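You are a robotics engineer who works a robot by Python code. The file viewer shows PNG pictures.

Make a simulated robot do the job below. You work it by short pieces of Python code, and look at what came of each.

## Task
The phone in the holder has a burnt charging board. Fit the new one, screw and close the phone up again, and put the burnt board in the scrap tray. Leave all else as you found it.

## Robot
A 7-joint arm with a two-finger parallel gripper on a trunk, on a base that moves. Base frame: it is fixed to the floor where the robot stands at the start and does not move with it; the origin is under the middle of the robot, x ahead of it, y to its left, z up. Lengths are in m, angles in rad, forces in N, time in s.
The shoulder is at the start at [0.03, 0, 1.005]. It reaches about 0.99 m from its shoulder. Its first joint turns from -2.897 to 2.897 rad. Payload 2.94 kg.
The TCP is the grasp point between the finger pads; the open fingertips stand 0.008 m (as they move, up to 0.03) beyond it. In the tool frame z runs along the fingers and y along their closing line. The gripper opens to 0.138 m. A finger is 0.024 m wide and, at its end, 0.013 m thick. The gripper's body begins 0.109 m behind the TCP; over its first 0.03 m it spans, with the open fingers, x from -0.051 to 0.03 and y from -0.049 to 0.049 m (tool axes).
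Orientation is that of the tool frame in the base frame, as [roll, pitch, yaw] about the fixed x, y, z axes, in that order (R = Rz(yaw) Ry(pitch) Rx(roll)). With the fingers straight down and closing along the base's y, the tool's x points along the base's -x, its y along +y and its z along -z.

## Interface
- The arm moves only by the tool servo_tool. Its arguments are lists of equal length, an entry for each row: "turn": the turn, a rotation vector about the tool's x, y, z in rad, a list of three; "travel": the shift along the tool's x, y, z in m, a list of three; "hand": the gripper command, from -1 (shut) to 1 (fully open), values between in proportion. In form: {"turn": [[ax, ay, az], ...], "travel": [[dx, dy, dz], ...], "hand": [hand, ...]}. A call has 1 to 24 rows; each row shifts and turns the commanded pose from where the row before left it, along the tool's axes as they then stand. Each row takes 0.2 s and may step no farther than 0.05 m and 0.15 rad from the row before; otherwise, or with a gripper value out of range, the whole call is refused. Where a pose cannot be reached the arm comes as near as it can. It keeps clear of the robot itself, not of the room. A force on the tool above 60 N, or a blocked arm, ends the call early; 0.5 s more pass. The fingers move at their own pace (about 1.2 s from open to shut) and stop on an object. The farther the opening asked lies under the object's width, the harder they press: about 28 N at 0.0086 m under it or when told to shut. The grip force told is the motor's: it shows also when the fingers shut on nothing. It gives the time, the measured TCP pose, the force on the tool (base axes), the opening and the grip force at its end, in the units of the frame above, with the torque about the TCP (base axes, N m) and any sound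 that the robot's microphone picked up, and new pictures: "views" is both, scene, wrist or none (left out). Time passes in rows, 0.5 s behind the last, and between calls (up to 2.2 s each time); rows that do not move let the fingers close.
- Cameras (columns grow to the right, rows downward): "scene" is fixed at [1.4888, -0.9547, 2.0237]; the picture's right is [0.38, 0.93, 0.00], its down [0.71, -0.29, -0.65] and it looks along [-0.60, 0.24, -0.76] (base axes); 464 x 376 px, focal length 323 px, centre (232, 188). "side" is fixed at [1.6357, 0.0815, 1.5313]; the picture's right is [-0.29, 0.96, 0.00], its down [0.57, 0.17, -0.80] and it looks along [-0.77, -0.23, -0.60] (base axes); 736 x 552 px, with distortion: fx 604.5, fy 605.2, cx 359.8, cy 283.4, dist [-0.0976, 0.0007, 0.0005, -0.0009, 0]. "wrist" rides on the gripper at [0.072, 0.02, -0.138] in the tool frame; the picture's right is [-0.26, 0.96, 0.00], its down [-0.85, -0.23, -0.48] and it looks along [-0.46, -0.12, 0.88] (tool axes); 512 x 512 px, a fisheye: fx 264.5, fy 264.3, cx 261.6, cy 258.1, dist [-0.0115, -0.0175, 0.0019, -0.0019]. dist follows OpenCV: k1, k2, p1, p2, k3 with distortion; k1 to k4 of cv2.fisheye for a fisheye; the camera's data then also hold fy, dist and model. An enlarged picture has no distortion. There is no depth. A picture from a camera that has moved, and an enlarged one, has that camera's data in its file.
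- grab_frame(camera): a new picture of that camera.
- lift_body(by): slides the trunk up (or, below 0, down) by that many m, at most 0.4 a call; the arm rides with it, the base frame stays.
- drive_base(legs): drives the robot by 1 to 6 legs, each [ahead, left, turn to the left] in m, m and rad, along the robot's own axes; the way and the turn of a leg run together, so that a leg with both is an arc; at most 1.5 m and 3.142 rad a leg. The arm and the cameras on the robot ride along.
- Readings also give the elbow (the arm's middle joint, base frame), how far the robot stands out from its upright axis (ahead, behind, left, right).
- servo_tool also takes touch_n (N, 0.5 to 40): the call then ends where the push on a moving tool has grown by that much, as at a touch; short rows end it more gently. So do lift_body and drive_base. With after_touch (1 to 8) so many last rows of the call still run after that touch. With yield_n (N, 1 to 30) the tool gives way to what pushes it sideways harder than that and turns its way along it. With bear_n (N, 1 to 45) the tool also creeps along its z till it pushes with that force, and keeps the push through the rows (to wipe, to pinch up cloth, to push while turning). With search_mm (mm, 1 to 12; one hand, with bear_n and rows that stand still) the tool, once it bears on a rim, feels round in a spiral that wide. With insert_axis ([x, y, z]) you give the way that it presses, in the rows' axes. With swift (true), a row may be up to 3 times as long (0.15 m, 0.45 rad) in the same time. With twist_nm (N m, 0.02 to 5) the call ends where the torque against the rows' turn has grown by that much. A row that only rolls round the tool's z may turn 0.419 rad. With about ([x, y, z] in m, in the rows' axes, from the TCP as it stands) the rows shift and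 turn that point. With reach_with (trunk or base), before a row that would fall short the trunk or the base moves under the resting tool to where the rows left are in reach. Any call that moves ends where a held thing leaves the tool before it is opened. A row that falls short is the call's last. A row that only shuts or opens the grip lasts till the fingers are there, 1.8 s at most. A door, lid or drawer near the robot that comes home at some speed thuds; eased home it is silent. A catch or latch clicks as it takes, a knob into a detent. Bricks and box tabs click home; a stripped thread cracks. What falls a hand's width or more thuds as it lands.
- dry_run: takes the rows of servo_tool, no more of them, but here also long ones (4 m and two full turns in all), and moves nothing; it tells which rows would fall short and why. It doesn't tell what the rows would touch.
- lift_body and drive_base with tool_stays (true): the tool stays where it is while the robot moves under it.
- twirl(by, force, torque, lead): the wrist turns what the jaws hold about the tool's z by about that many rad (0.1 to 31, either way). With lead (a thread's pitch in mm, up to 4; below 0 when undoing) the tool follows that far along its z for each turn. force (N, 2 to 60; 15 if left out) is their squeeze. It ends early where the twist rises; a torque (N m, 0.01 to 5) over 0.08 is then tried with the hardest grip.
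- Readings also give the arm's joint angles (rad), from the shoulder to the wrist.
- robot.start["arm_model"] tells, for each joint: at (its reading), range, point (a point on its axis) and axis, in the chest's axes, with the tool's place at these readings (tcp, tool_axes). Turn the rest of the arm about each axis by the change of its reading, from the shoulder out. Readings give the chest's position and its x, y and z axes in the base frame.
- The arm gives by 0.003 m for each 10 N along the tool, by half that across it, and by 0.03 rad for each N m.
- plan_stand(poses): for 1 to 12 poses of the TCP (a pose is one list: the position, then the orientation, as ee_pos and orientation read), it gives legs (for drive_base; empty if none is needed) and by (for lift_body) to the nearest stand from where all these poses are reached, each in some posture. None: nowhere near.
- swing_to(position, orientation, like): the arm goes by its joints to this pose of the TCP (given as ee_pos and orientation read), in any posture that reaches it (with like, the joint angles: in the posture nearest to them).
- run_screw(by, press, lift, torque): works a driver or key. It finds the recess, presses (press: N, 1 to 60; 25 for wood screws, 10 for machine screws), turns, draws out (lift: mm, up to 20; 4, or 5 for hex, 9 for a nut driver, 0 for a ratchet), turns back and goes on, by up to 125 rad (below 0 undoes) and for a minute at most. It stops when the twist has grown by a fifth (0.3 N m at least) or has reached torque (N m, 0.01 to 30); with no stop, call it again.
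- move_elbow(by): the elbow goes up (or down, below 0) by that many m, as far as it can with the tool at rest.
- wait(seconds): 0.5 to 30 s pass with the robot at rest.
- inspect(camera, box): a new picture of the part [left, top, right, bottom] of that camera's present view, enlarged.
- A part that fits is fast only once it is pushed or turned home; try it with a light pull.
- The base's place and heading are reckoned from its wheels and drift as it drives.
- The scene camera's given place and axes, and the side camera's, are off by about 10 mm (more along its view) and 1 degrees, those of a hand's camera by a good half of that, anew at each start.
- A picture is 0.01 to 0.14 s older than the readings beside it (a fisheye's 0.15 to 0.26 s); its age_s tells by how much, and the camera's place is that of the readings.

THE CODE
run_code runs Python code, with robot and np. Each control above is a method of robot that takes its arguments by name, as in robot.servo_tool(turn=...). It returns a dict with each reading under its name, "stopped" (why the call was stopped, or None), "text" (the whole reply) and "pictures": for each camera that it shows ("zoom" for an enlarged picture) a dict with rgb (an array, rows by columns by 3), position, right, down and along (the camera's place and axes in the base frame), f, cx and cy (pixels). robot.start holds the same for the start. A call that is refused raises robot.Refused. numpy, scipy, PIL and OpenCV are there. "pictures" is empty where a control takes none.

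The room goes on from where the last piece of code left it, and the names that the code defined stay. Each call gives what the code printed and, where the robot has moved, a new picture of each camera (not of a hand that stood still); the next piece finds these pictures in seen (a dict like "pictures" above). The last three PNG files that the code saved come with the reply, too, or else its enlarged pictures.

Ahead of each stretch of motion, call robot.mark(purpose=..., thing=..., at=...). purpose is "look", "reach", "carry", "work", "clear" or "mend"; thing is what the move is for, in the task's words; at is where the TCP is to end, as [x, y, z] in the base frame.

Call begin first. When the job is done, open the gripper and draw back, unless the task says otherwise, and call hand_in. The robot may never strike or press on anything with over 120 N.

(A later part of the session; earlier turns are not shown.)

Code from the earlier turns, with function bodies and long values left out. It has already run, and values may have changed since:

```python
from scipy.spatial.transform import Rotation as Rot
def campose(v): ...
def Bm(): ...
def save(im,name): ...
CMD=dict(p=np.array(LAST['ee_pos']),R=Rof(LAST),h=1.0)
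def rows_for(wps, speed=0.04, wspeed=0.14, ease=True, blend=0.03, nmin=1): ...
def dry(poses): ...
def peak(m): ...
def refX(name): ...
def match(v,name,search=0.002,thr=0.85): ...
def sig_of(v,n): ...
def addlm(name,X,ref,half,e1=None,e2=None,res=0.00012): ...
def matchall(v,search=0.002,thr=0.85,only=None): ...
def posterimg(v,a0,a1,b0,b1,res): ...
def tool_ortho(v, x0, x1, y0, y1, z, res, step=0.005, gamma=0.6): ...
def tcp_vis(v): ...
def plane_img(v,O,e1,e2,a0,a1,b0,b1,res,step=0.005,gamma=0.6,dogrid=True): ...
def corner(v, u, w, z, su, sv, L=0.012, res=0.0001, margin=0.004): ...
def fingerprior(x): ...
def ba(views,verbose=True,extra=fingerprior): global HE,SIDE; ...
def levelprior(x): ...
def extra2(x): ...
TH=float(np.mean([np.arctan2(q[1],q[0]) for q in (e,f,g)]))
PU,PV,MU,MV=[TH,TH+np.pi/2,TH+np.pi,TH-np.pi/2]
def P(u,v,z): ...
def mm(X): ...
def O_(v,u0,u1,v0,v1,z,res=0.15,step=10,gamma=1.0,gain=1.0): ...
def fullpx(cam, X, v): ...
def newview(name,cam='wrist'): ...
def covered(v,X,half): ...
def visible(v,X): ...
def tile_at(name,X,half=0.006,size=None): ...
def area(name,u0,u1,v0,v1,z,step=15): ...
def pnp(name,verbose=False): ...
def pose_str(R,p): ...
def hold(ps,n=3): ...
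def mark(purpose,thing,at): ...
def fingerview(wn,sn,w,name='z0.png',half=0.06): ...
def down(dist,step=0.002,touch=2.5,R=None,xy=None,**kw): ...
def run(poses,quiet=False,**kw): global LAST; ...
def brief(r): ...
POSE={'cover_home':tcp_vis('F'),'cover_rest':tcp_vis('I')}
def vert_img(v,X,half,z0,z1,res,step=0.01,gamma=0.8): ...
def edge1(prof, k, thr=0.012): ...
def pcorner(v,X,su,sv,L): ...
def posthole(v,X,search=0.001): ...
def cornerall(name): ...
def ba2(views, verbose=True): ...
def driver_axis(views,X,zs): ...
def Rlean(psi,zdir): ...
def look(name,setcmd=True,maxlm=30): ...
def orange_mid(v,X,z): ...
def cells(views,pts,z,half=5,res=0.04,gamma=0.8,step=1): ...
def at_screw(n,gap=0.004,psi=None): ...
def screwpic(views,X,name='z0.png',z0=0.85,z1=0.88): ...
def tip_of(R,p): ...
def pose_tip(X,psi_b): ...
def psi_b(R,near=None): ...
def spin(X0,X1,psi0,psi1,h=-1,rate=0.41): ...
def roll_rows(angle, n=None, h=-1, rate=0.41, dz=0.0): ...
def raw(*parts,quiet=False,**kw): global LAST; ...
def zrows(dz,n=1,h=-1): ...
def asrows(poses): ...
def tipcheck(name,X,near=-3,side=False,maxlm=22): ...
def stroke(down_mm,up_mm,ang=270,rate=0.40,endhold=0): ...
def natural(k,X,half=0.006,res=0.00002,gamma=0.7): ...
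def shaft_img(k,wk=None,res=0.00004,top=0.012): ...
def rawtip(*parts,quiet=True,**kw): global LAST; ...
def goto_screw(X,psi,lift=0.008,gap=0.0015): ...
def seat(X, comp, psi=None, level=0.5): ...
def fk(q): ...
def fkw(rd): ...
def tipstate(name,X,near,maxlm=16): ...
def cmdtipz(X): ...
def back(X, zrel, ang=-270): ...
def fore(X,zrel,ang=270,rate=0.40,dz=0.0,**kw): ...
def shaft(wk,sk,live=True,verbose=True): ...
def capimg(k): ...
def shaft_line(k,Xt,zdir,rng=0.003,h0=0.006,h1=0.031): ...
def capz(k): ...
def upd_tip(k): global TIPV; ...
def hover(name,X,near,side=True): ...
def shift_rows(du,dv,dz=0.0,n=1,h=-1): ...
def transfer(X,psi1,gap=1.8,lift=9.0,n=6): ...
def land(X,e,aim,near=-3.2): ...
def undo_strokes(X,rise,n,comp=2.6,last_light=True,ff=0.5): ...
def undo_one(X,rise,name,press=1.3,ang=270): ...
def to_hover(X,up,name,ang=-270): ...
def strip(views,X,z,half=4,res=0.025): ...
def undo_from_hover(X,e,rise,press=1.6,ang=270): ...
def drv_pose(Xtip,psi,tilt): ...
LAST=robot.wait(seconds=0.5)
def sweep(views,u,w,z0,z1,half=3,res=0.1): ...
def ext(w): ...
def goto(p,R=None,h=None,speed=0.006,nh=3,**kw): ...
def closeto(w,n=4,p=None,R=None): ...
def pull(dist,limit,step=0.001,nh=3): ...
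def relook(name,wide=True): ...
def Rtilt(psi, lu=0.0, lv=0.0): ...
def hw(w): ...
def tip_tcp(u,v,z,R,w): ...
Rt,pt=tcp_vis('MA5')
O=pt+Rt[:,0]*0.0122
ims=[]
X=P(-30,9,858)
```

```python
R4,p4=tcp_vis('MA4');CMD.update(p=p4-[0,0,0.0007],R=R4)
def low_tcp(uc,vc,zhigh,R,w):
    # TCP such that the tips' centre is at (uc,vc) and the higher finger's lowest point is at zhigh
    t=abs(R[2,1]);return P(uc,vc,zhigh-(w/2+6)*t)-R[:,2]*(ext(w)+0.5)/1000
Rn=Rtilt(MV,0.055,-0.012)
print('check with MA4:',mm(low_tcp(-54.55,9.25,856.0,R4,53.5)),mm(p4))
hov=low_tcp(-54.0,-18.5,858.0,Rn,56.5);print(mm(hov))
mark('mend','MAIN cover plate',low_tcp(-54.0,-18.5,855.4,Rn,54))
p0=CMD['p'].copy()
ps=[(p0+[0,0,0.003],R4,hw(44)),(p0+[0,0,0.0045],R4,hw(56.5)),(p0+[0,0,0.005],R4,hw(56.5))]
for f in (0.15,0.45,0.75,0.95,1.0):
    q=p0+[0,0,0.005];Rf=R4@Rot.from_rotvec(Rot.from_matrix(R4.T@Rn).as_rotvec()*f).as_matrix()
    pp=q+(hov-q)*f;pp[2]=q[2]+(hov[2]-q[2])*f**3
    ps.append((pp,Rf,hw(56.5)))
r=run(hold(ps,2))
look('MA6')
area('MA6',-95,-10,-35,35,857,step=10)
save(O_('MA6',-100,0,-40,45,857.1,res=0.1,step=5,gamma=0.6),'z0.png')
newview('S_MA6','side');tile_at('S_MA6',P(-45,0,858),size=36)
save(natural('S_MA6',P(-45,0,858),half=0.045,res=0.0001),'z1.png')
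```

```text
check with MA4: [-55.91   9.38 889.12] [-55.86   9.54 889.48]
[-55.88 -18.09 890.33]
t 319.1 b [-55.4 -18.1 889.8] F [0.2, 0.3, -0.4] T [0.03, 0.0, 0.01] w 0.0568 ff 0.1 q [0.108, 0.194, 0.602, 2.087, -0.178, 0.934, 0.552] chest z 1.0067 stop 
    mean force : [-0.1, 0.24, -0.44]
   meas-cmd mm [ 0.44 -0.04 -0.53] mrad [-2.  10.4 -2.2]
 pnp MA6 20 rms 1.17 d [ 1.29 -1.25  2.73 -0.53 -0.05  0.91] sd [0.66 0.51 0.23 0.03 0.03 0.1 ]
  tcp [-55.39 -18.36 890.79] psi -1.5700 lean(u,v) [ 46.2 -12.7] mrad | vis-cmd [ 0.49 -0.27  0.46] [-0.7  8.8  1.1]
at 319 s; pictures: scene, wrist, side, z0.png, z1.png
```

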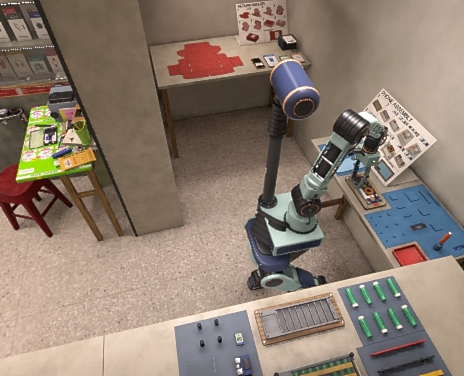

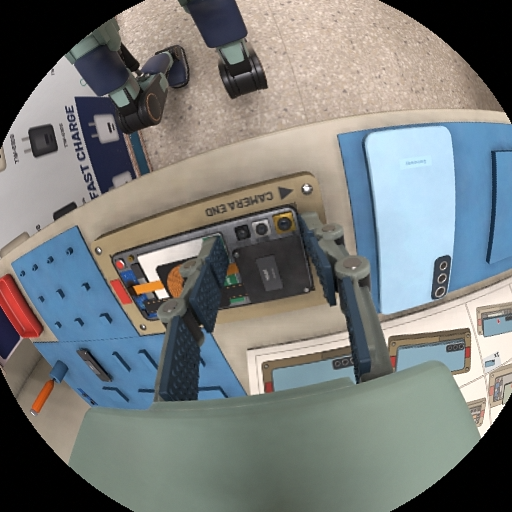

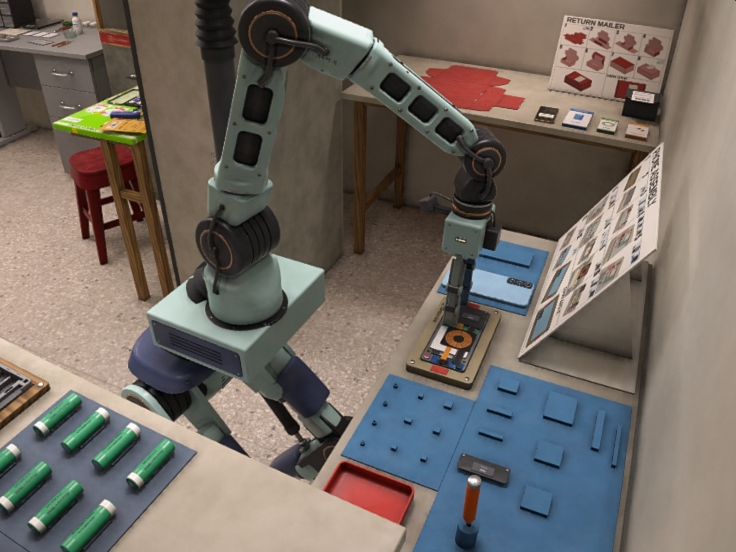

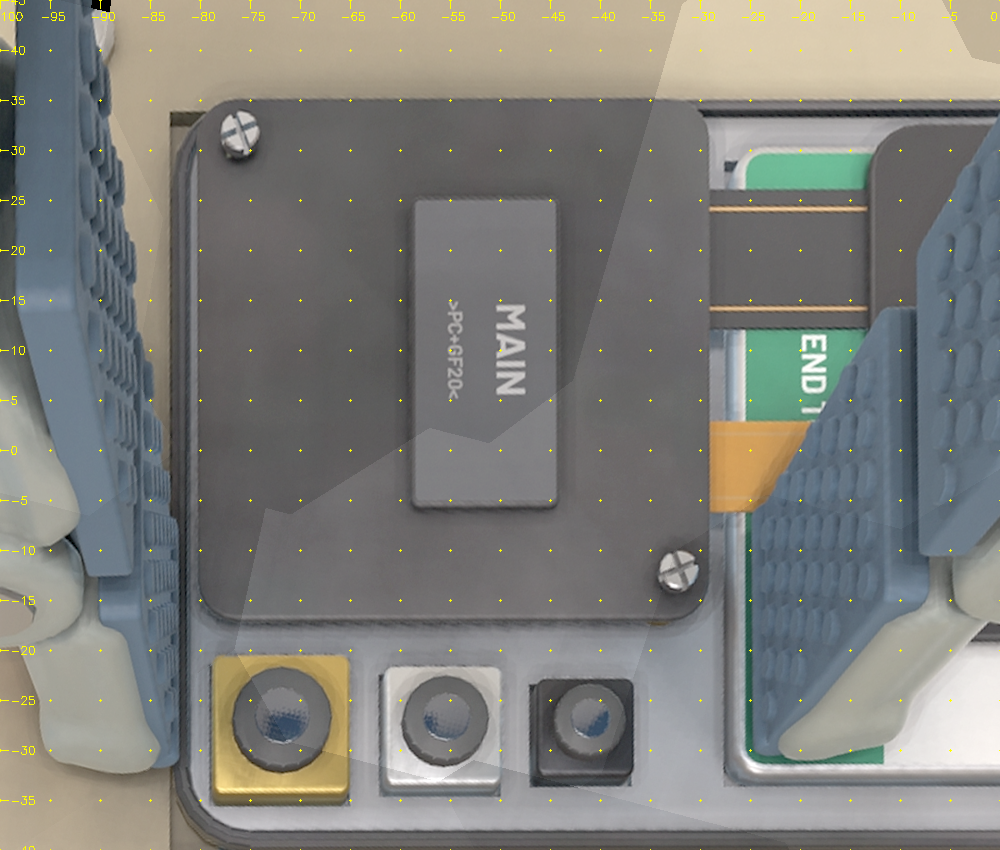

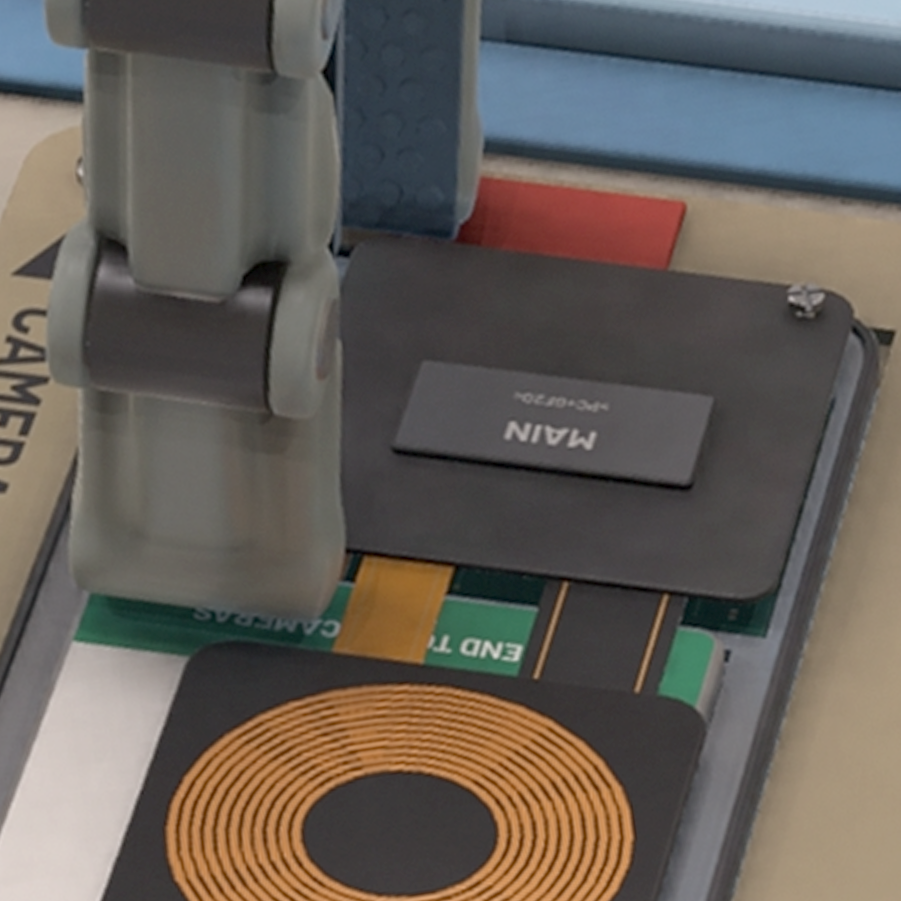

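```python
def low_tcp(uc,vc,zhigh,R,w):
    t=abs(R[2,1]);return P(uc,vc,zhigh-(w/2+6)*t)-R[:,2]*(ext(w)+0.75)/1000
R=CMD['R'].copy()
tgt=low_tcp(-54.8,-18.7,855.4,R,53.5);print(mm(tgt))
p0=CMD['p'].copy()
ps=[(np.r_[tgt[:2],p0[2]-0.0003],R,hw(53.5))]*2+[(np.r_[tgt[:2],z/1000],R,hw(53.5)) for z in (889.8,889.2,888.7,888.3,887.9,887.9,887.9)]
r=run(ps,touch_n=7.0)
look('MA7',setcmd=False)
area('MA7',-95,-10,-35,35,857,step=10)
save(O_('MA7',-100,0,-40,15,857.1,res=0.1,step=5,gamma=0.6),'z0.png')
```

```text
[-56.4  -18.26 888.53]
t 321.1 b [-55.3 -18.7 887.9] F [-0.6, -1.1, 4.7] T [0.02, -0.03, 0.0] w 0.0538 ff 0.2 q [0.103, 0.199, 0.6, 2.086, -0.187, 0.93, 0.56] chest z 1.0067 stop 
    mean force : [-0.44, -0.84, 4.72]
   meas-cmd mm [ 1.15 -0.45  0.  ] mrad [-0.3  1.6 -5.3]
 pnp MA7 17 rms 1.18 d [ 2.41 -1.58  3.7  -0.91  1.02  0.77] sd [0.72 0.59 0.24 0.03 0.03 0.1 ]
  tcp [-56.35 -17.71 888.94] psi -1.5694 lean(u,v) [ 47.6 -10.3] mrad | vis-cmd [0.05 0.55 1.04] [ 2.4 -1.3  0.5]
at 321 s; pictures: scene, wrist, side, z0.png
```

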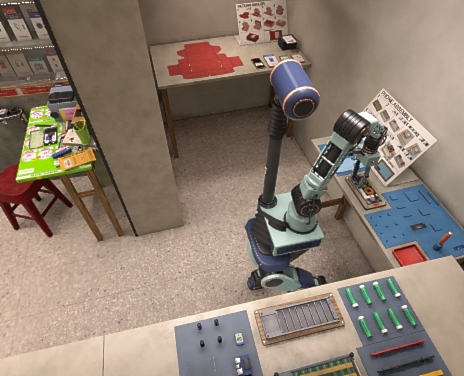

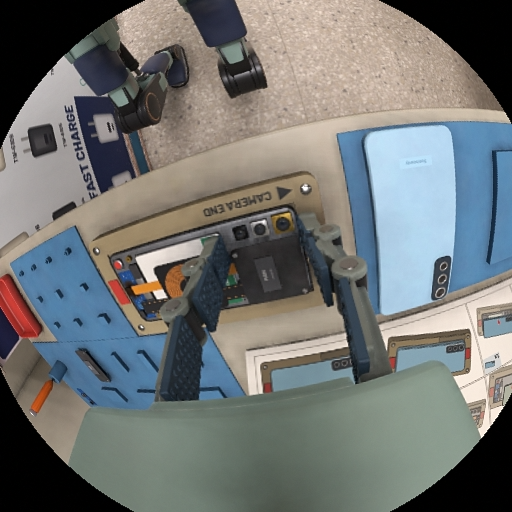

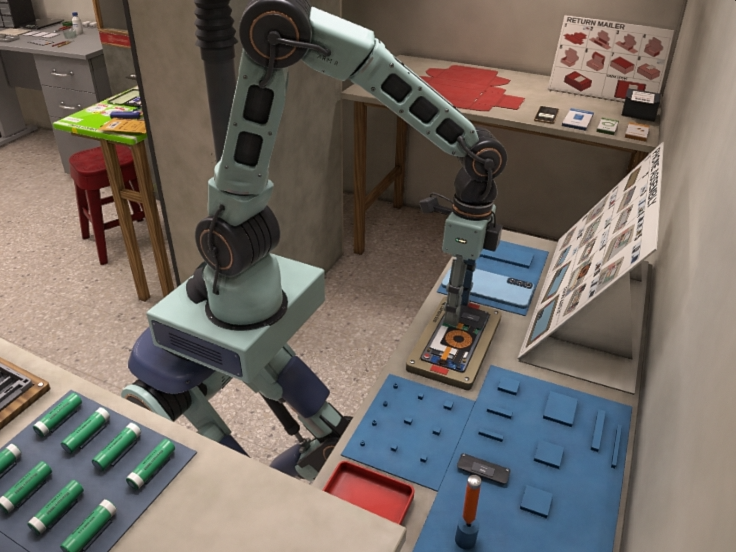

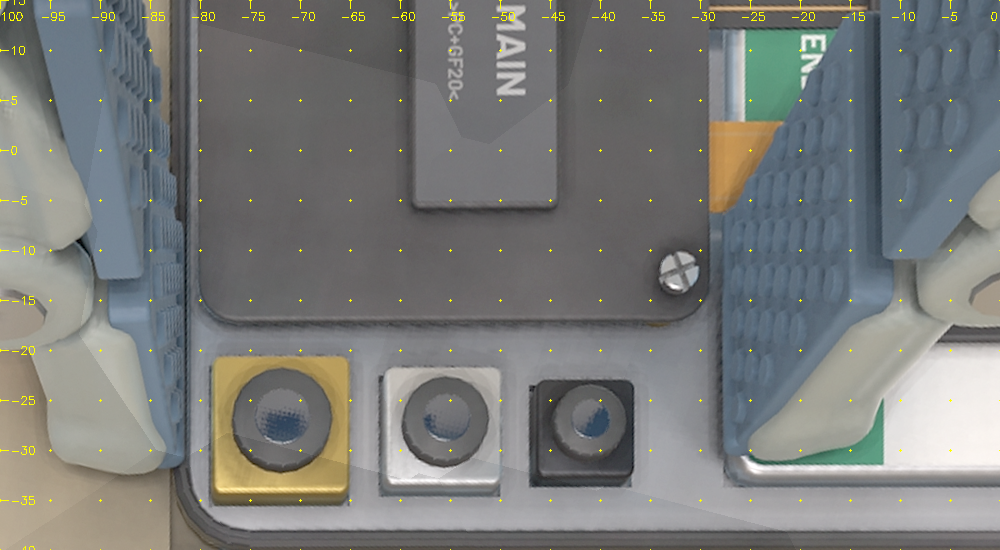

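```python
r=closeto(0.0485,4)
look('MA8',setcmd=False)
area('MA8',-95,-10,-35,35,857,step=10)
save(O_('MA8',-100,0,-40,45,857.1,res=0.1,step=5,gamma=0.6),'z0.png')
```

```text
t 322.3 b [-56.6 -18.6 889.8] F [-1.1, -0.6, 8.0] T [-0.05, -0.27, 0.06] w 0.0504 ff 6.7 q [0.096, 0.199, 0.6, 2.084, -0.195, 0.934, 0.572] chest z 1.0067 stop 
    mean force : [-0.91, -0.79, 6.95]
   meas-cmd mm [-0.18 -0.35  1.9 ] mrad [ 4.7 -8.4 -2.2]
 pnp MA8 18 rms 1.33 d [ 1.27  0.33  2.76 -0.55  0.78  0.22] sd [0.71 0.56 0.24 0.03 0.03 0.1 ]
  tcp [-56.89 -17.6  889.94] psi -1.5695 lean(u,v) [54.1 -7.3] mrad | vis-cmd [-0.48  0.66  2.04] [ 5.3 -7.9  0.5]
at 322 s; pictures: scene, wrist, side, z0.png
```

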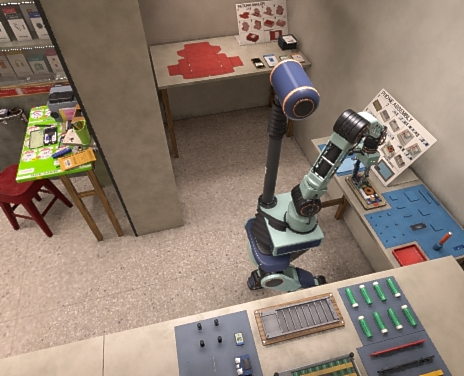

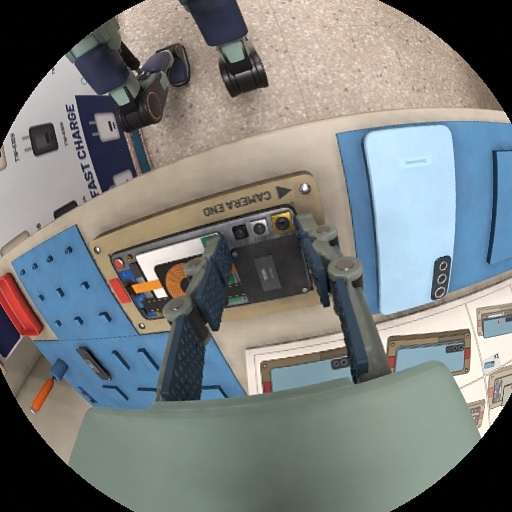

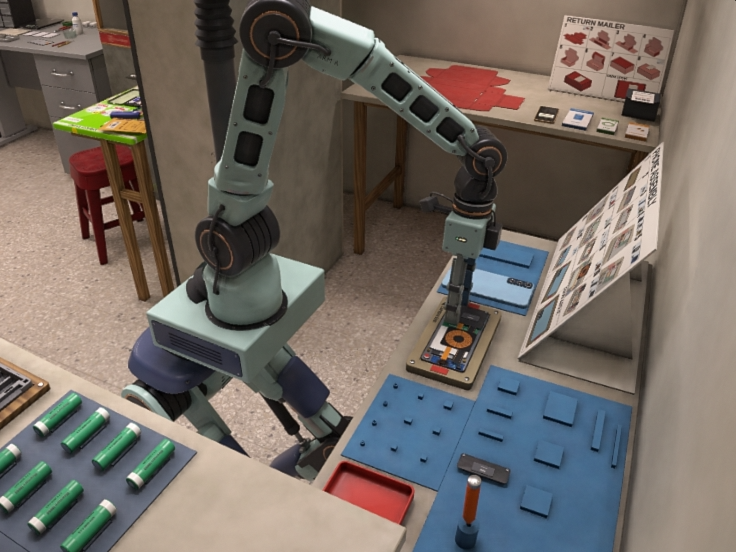

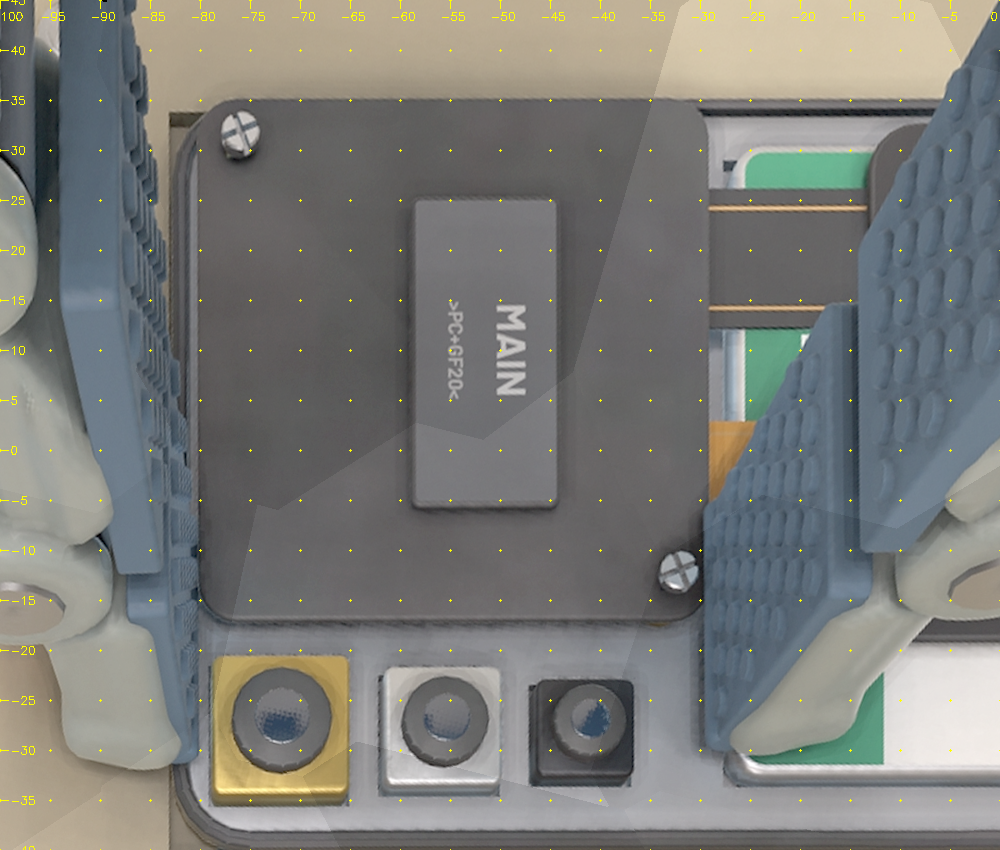

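```python
MUm=TH-np.pi
Rg=Rtilt(MUm,np.radians(18),0)
G_MAIN=P(-33.64,9.15,889.4)
mark('mend','MAIN cover plate',G_MAIN)
p0=CMD['p'].copy();R0=CMD['R'].copy()
hov=G_MAIN+[0,0,0.0075]
ps=[(p0+[0,0,0.001],R0,hw(57)),(p0+[0,0,0.006],R0,hw(57))]
sv=dict(CMD);CMD.update(p=ps[-1][0],h=hw(57))
ps+=rows_for([(p0+[0,0,0.016],R0,hw(57)),(hov+[0,0,0.006],Rg,hw(56)),(hov,Rg,hw(56))],speed=0.02,blend=0.006)
CMD.update(sv)
def lowest(p,R,w):
    e=ext(w)+0.75
    return min((p+R@np.array([x,y,e])/1000)[2] for x in(-12,12) for y in(-w/2-6,w/2+6))*1000
print([round(lowest(p,R,56),1) for p,R,h in ps]);dry(ps)
```

```text
[np.float64(852.7), np.float64(857.7), np.float64(866.4), np.float64(866.9), np.float64(866.2), np.float64(865.5), np.float64(865.0), np.float64(864.6), np.float64(864.4), np.float64(864.4), np.float64(864.5), np.float64(864.8), np.float64(865.2), np.float64(865.8), np.float64(865.6), np.float64(860.3)]
every row is in reach
at 322 s; pictures: scene, wrist, side
```

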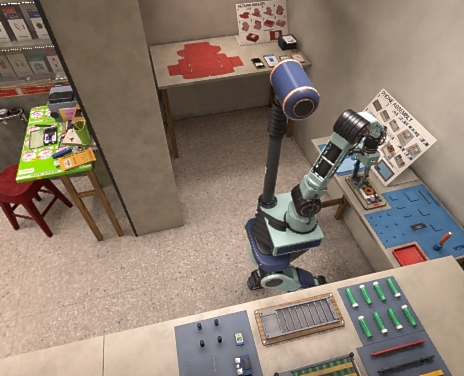

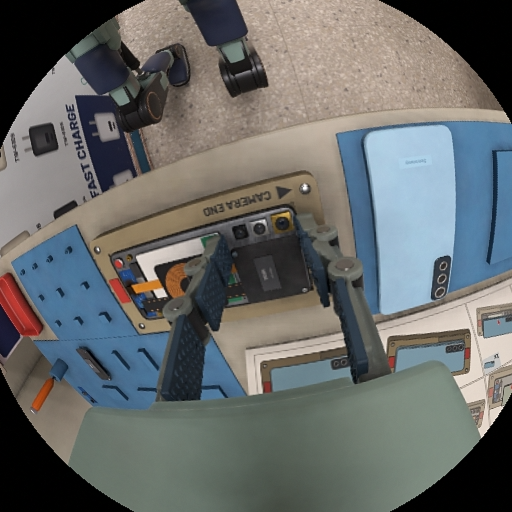

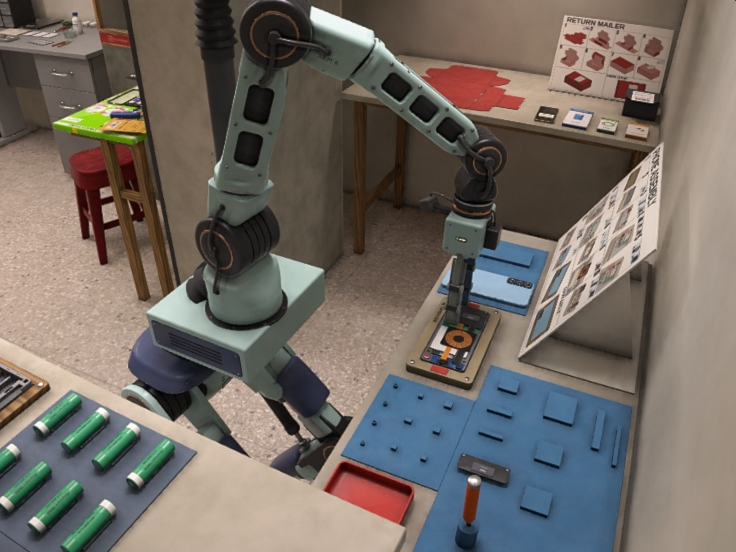

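```python
ps=[(p0+[0,0,0.001],R0,hw(57)),(p0+[0,0,0.006],R0,hw(57))]
sv=dict(CMD);CMD.update(p=ps[-1][0],h=hw(57))
ps+=rows_for([(p0+[0,0,0.020],R0,hw(57)),(hov+[0,0,0.010],Rg,hw(56)),(hov,Rg,hw(56))],speed=0.012,blend=0.006)
CMD.update(sv)
r=run(hold(ps,2))
look('MA9')
area('MA9',-85,-5,-35,45,857,step=10)
save(O_('MA9',-90,0,-40,50,857.1,res=0.1,step=5,gamma=0.6),'z0.png')
newview('S_MA9','side');tile_at('S_MA9',P(-35,5,858),size=40)
save(natural('S_MA9',P(-35,5,858),half=0.05,res=0.0001),'z1.png')
```

```text
t 326.2 b [-33.2   8.7 895.6] F [-0.6, -1.0, -0.5] T [0.0, 0.02, 0.0] w 0.0561 ff 0.1 q [-0.22, 0.293, 0.358, 1.955, -0.419, 1.115, 2.325] chest z 1.0067 stop 
    mean force : [0.25, 0.2, -0.18]
   meas-cmd mm [ 0.44 -0.46 -1.3 ] mrad [ 0.6 -2.8 -1.6]
 pnp MA9 25 rms 0.88 d [ 1.35 -2.41  0.92 -1.77  0.5   0.54] sd [0.51 0.37 0.34 0.03 0.04 0.03]
  tcp [-34.98   8.36 896.18] psi 3.1409 lean(u,v) [313.9   1.1] mrad | vis-cmd [-1.34 -0.79 -0.72] [ 1.2 -5.1 -0.3]
at 326 s; pictures: scene, wrist, side, z0.png, z1.png
```

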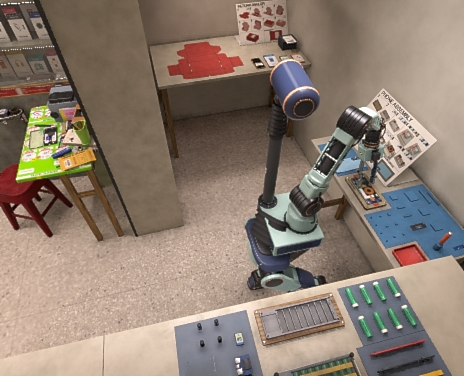

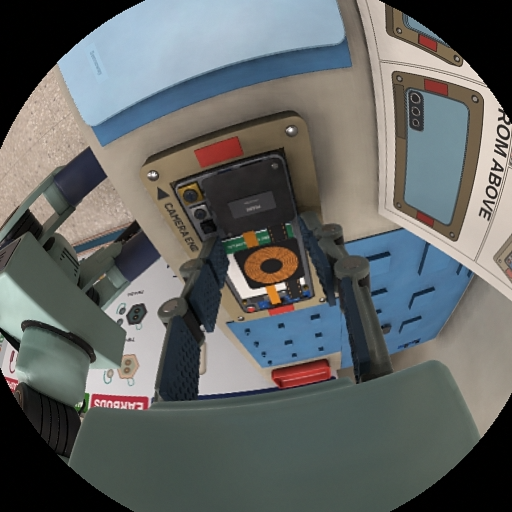

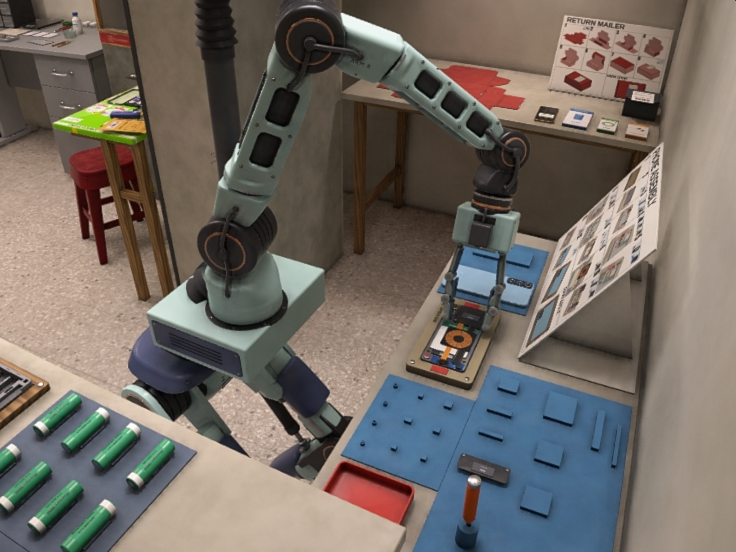

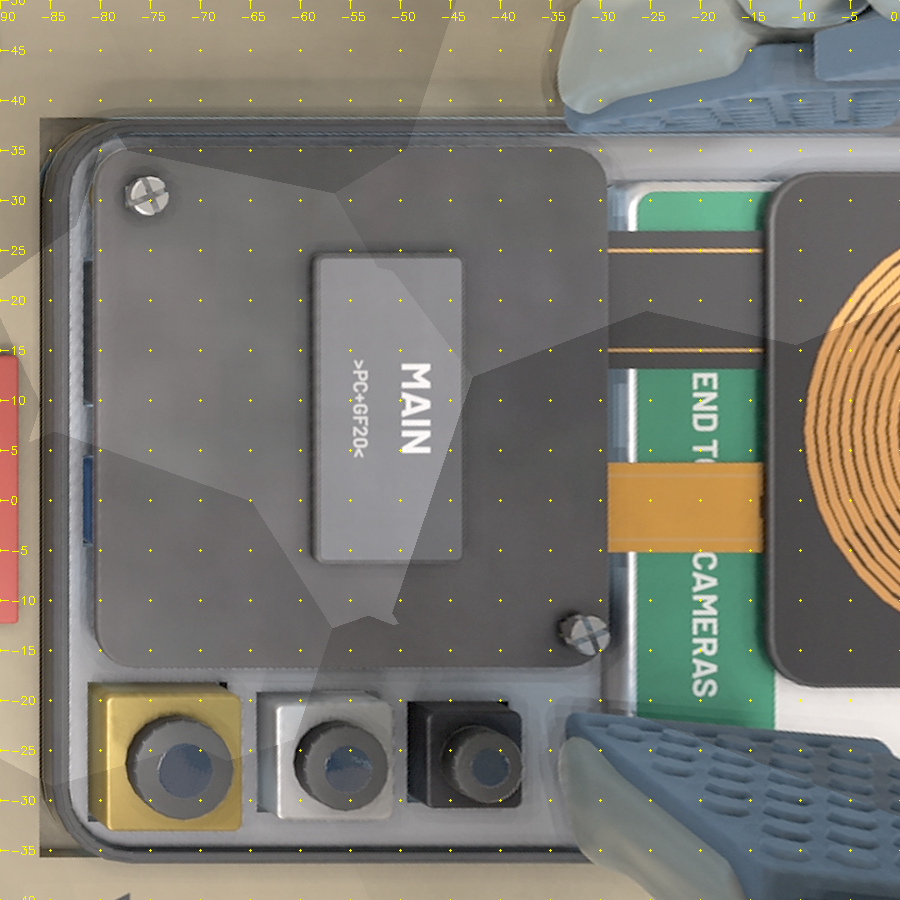

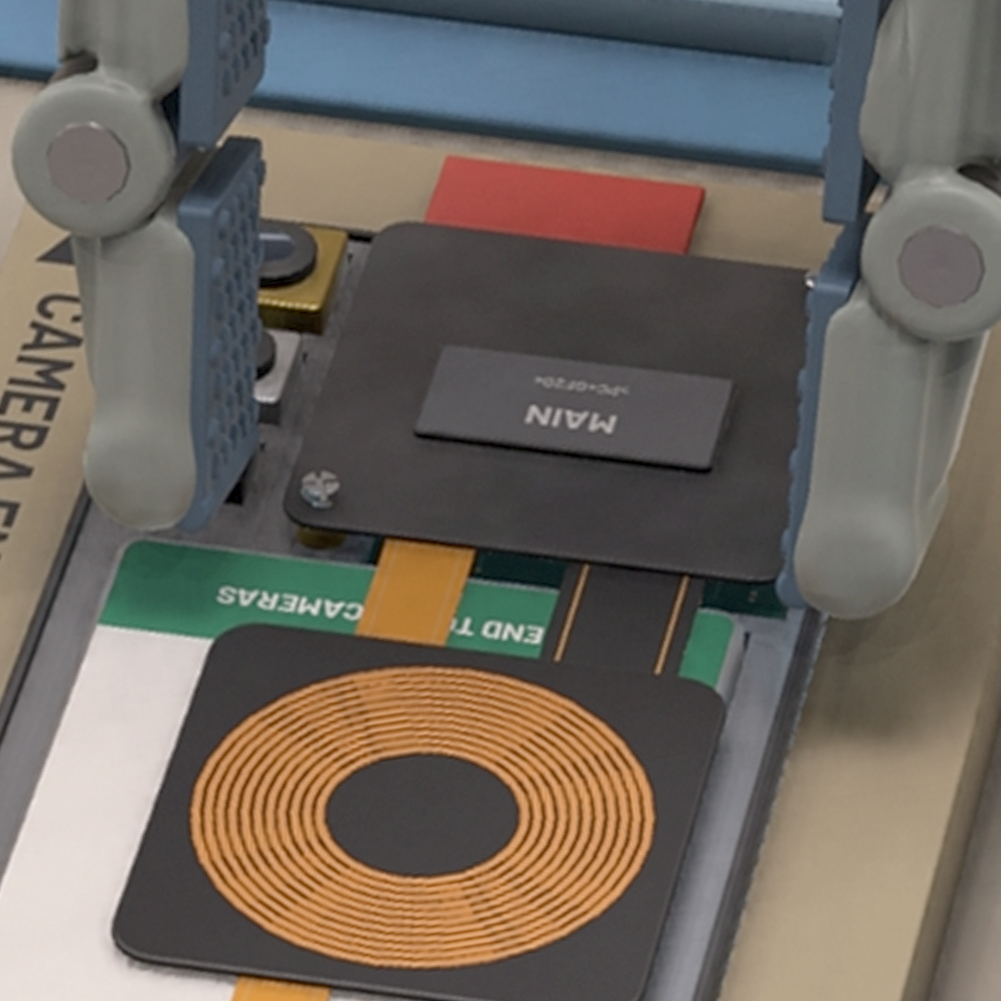

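```python
R=CMD['R'].copy();h=CMD['h']
tgt=P(-33.9,9.15,889.4)
ps=[(np.r_[tgt[:2],z/1000],R,h) for z in (895,893,891.5,890.5,889.8,889.4,889.4,889.4)]
r=run(ps,touch_n=3.0)
look('MA10')
area('MA10',-85,-5,-35,45,857,step=10)
save(O_('MA10',-70,0,-40,50,856.7,res=0.09,step=5,gamma=0.6),'z0.png')
```

```text
t 328.0 b [-32.8  10.2 889.4] F [-0.5, -0.2, 1.0] T [-0.09, -0.02, 0.02] w 0.0561 ff 0.1 q [-0.222, 0.304, 0.353, 1.96, -0.426, 1.1, 2.328] chest z 1.0067 stop 
    mean force : [0.3, 0.27, 1.25]
   meas-cmd mm [1.09 1.01 0.  ] mrad [-0.7  2.3  0.7]
 pnp MA10 26 rms 1.17 d [ 0.7  -1.91  2.02 -2.02  0.14  0.34] sd [0.47 0.33 0.29 0.02 0.04 0.03]
  tcp [-33.9    9.5  889.67] psi -3.1397 lean(u,v) [313.1   1.3] mrad | vis-cmd [0.   0.35 0.27] [-0.6  0.8  2.4]
at 328 s; pictures: scene, wrist, side, z0.png
```

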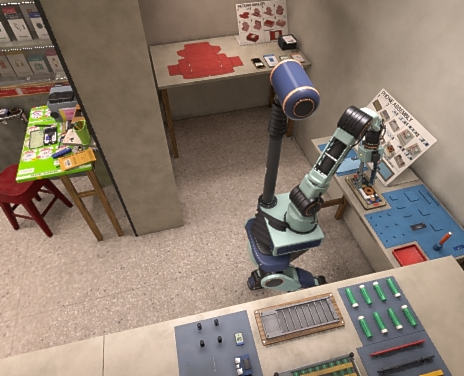

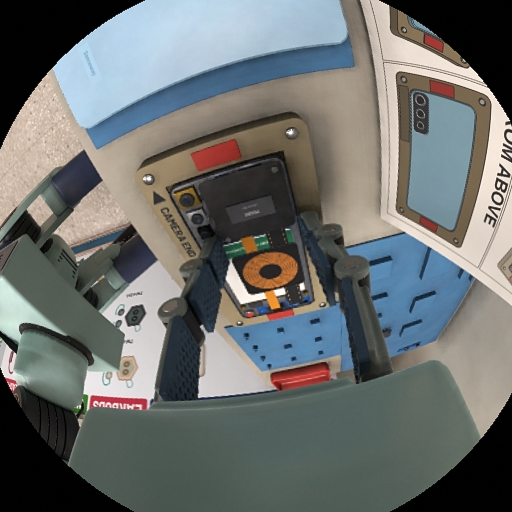

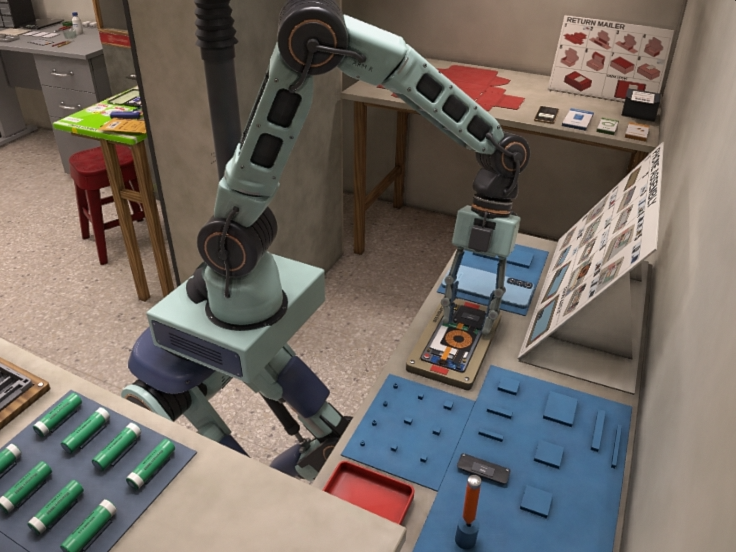

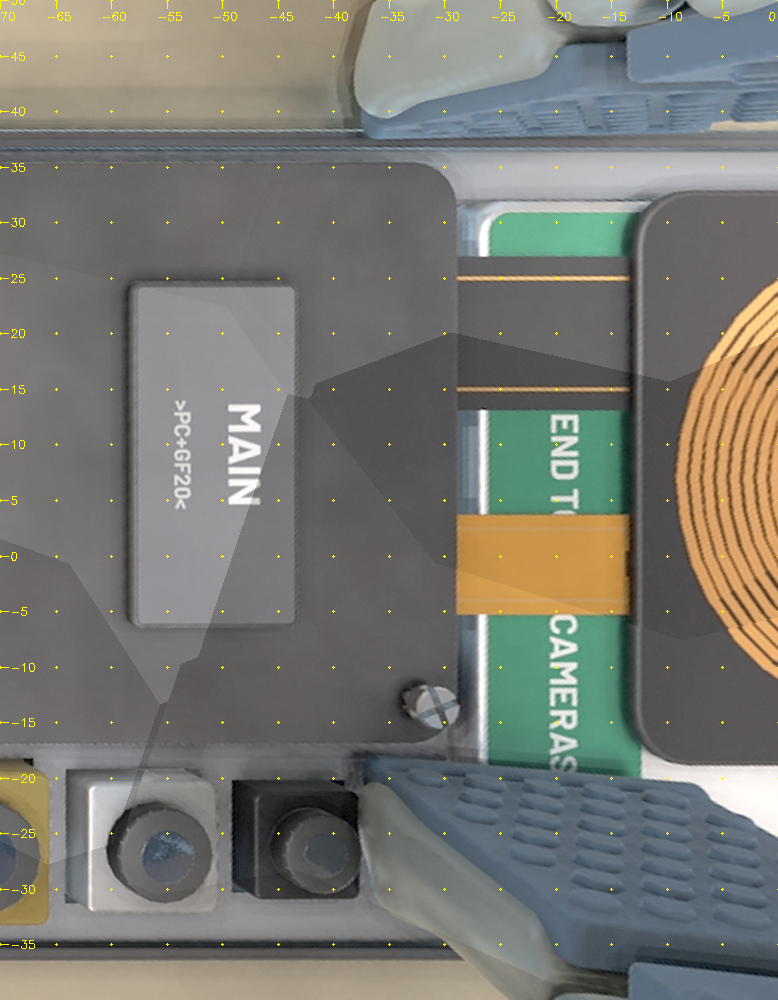

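```python
p=CMD['p']+Bm()@np.array([0,-0.0003,0])
r=closeto(0.045,4,p=p)
look('MAIN_home')
area('MAIN_home',-85,-5,-35,45,857,step=10)
save(O_('MAIN_home',-90,0,-40,50,856.7,res=0.1,step=5,gamma=0.6),'z0.png')
```

```text
t 329.4 b [-32.7  10.2 889.8] F [1.1, -0.7, 3.7] T [0.02, 0.04, 0.02] w 0.0525 ff 22.7 q [-0.222, 0.302, 0.353, 1.962, -0.426, 1.098, 2.33] chest z 1.0067 stop 
    mean force : [0.51, -0.15, 3.19]
   meas-cmd mm [1.18 0.98 0.13] mrad [ 1.8  3.4 -3.1]
 pnp MAIN_home 25 rms 1.15 d [ 1.18 -3.48  3.25 -1.44 -0.06  0.29] sd [0.53 0.37 0.33 0.03 0.04 0.03]
  tcp [-33.97   9.43 890.06] psi -3.1404 lean(u,v) [312.5   4.3] mrad | vis-cmd [-0.07  0.24  0.4 ] [3.1 0.6 0.3]
at 329 s; pictures: scene, wrist, side, z0.png
```

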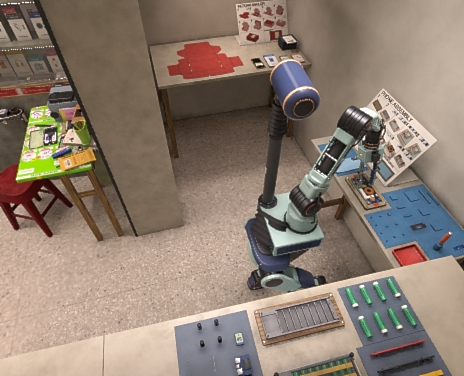

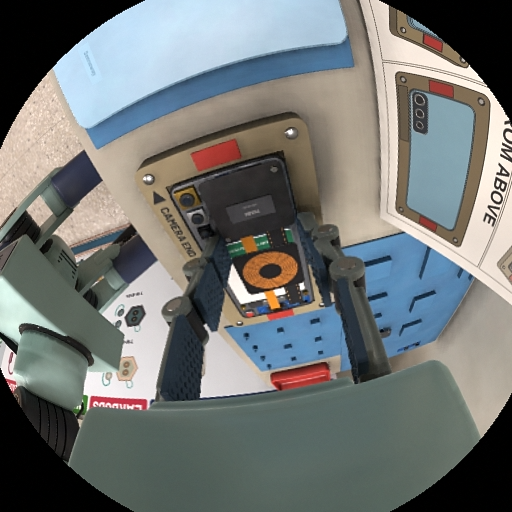

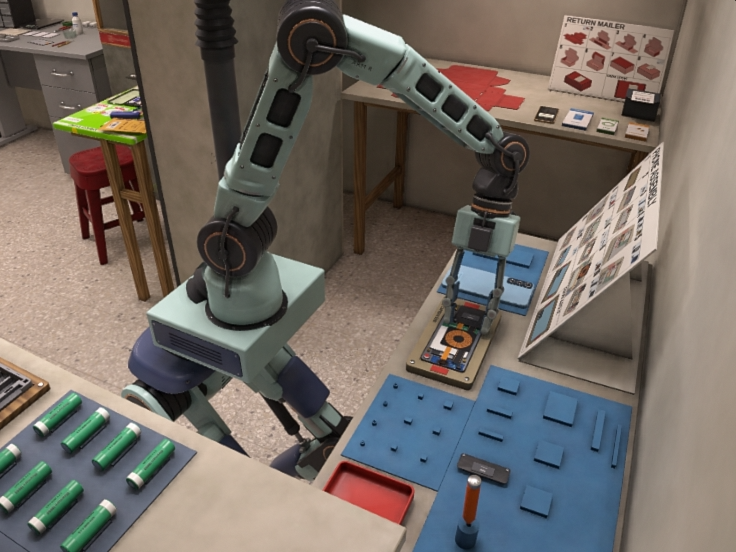

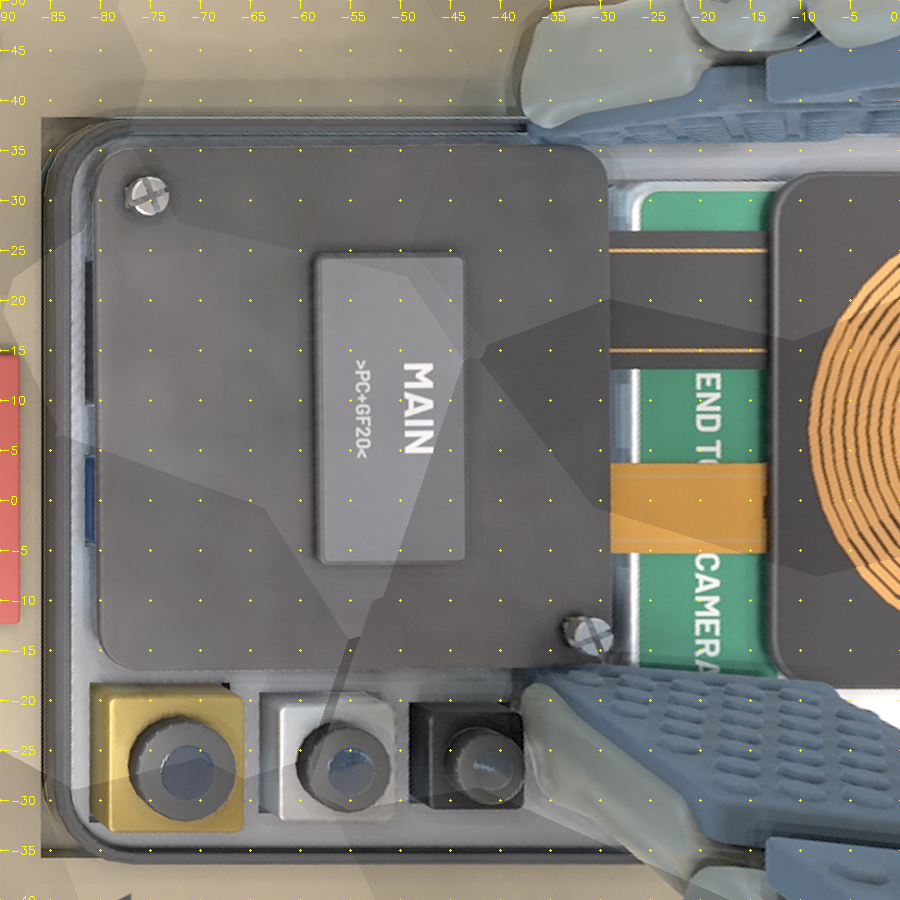

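```python
POSE['MAIN_home']=tcp_vis('MAIN_home')
mark('work','MAIN cover plate',CMD['p']+[0,0,0.006])
r=pull(0.007,20,step=0.001)
look('MA11')
area('MA11',-85,-5,-35,45,862,step=10)
dz=mm(CMD['p'])[2]-890.06;print(dz)
save(O_('MA11',-90,0,-40,50,856.7+dz,res=0.1,step=5,gamma=0.6),'z0.png')
newview('S_MA11','side');tile_at('S_MA11',P(-45,5,860),size=40)
save(natural('S_MA11',P(-45,5,860),half=0.05,res=0.0001),'z1.png')
```

```text
t 331.6 b [-33.2  10.8 894.9] F [-0.3, -0.1, 0.0] T [-0.01, -0.03, 0.02] w 0.0525 ff 22.0 q [-0.22, 0.295, 0.354, 1.953, -0.421, 1.114, 2.321] chest z 1.0067 stop 
    mean force : [-0.19, 0.19, 0.01]
    heard : pop
   meas-cmd mm [ 0.75  1.37 -2.16] mrad [-1.2  2.9 -1.4]
 pnp MA11 24 rms 0.96 d [ 0.27 -2.97  1.68 -1.28 -0.61  0.7 ] sd [0.53 0.38 0.34 0.03 0.04 0.03]
  tcp [-34.3   10.08 896.06] psi -3.1401 lean(u,v) [312.8   3.9] mrad | vis-cmd [-0.33  0.65 -1.  ] [-0.4 -0.3  0.1]
6.0
at 332 s; pictures: scene, wrist, side, z0.png, z1.png
```

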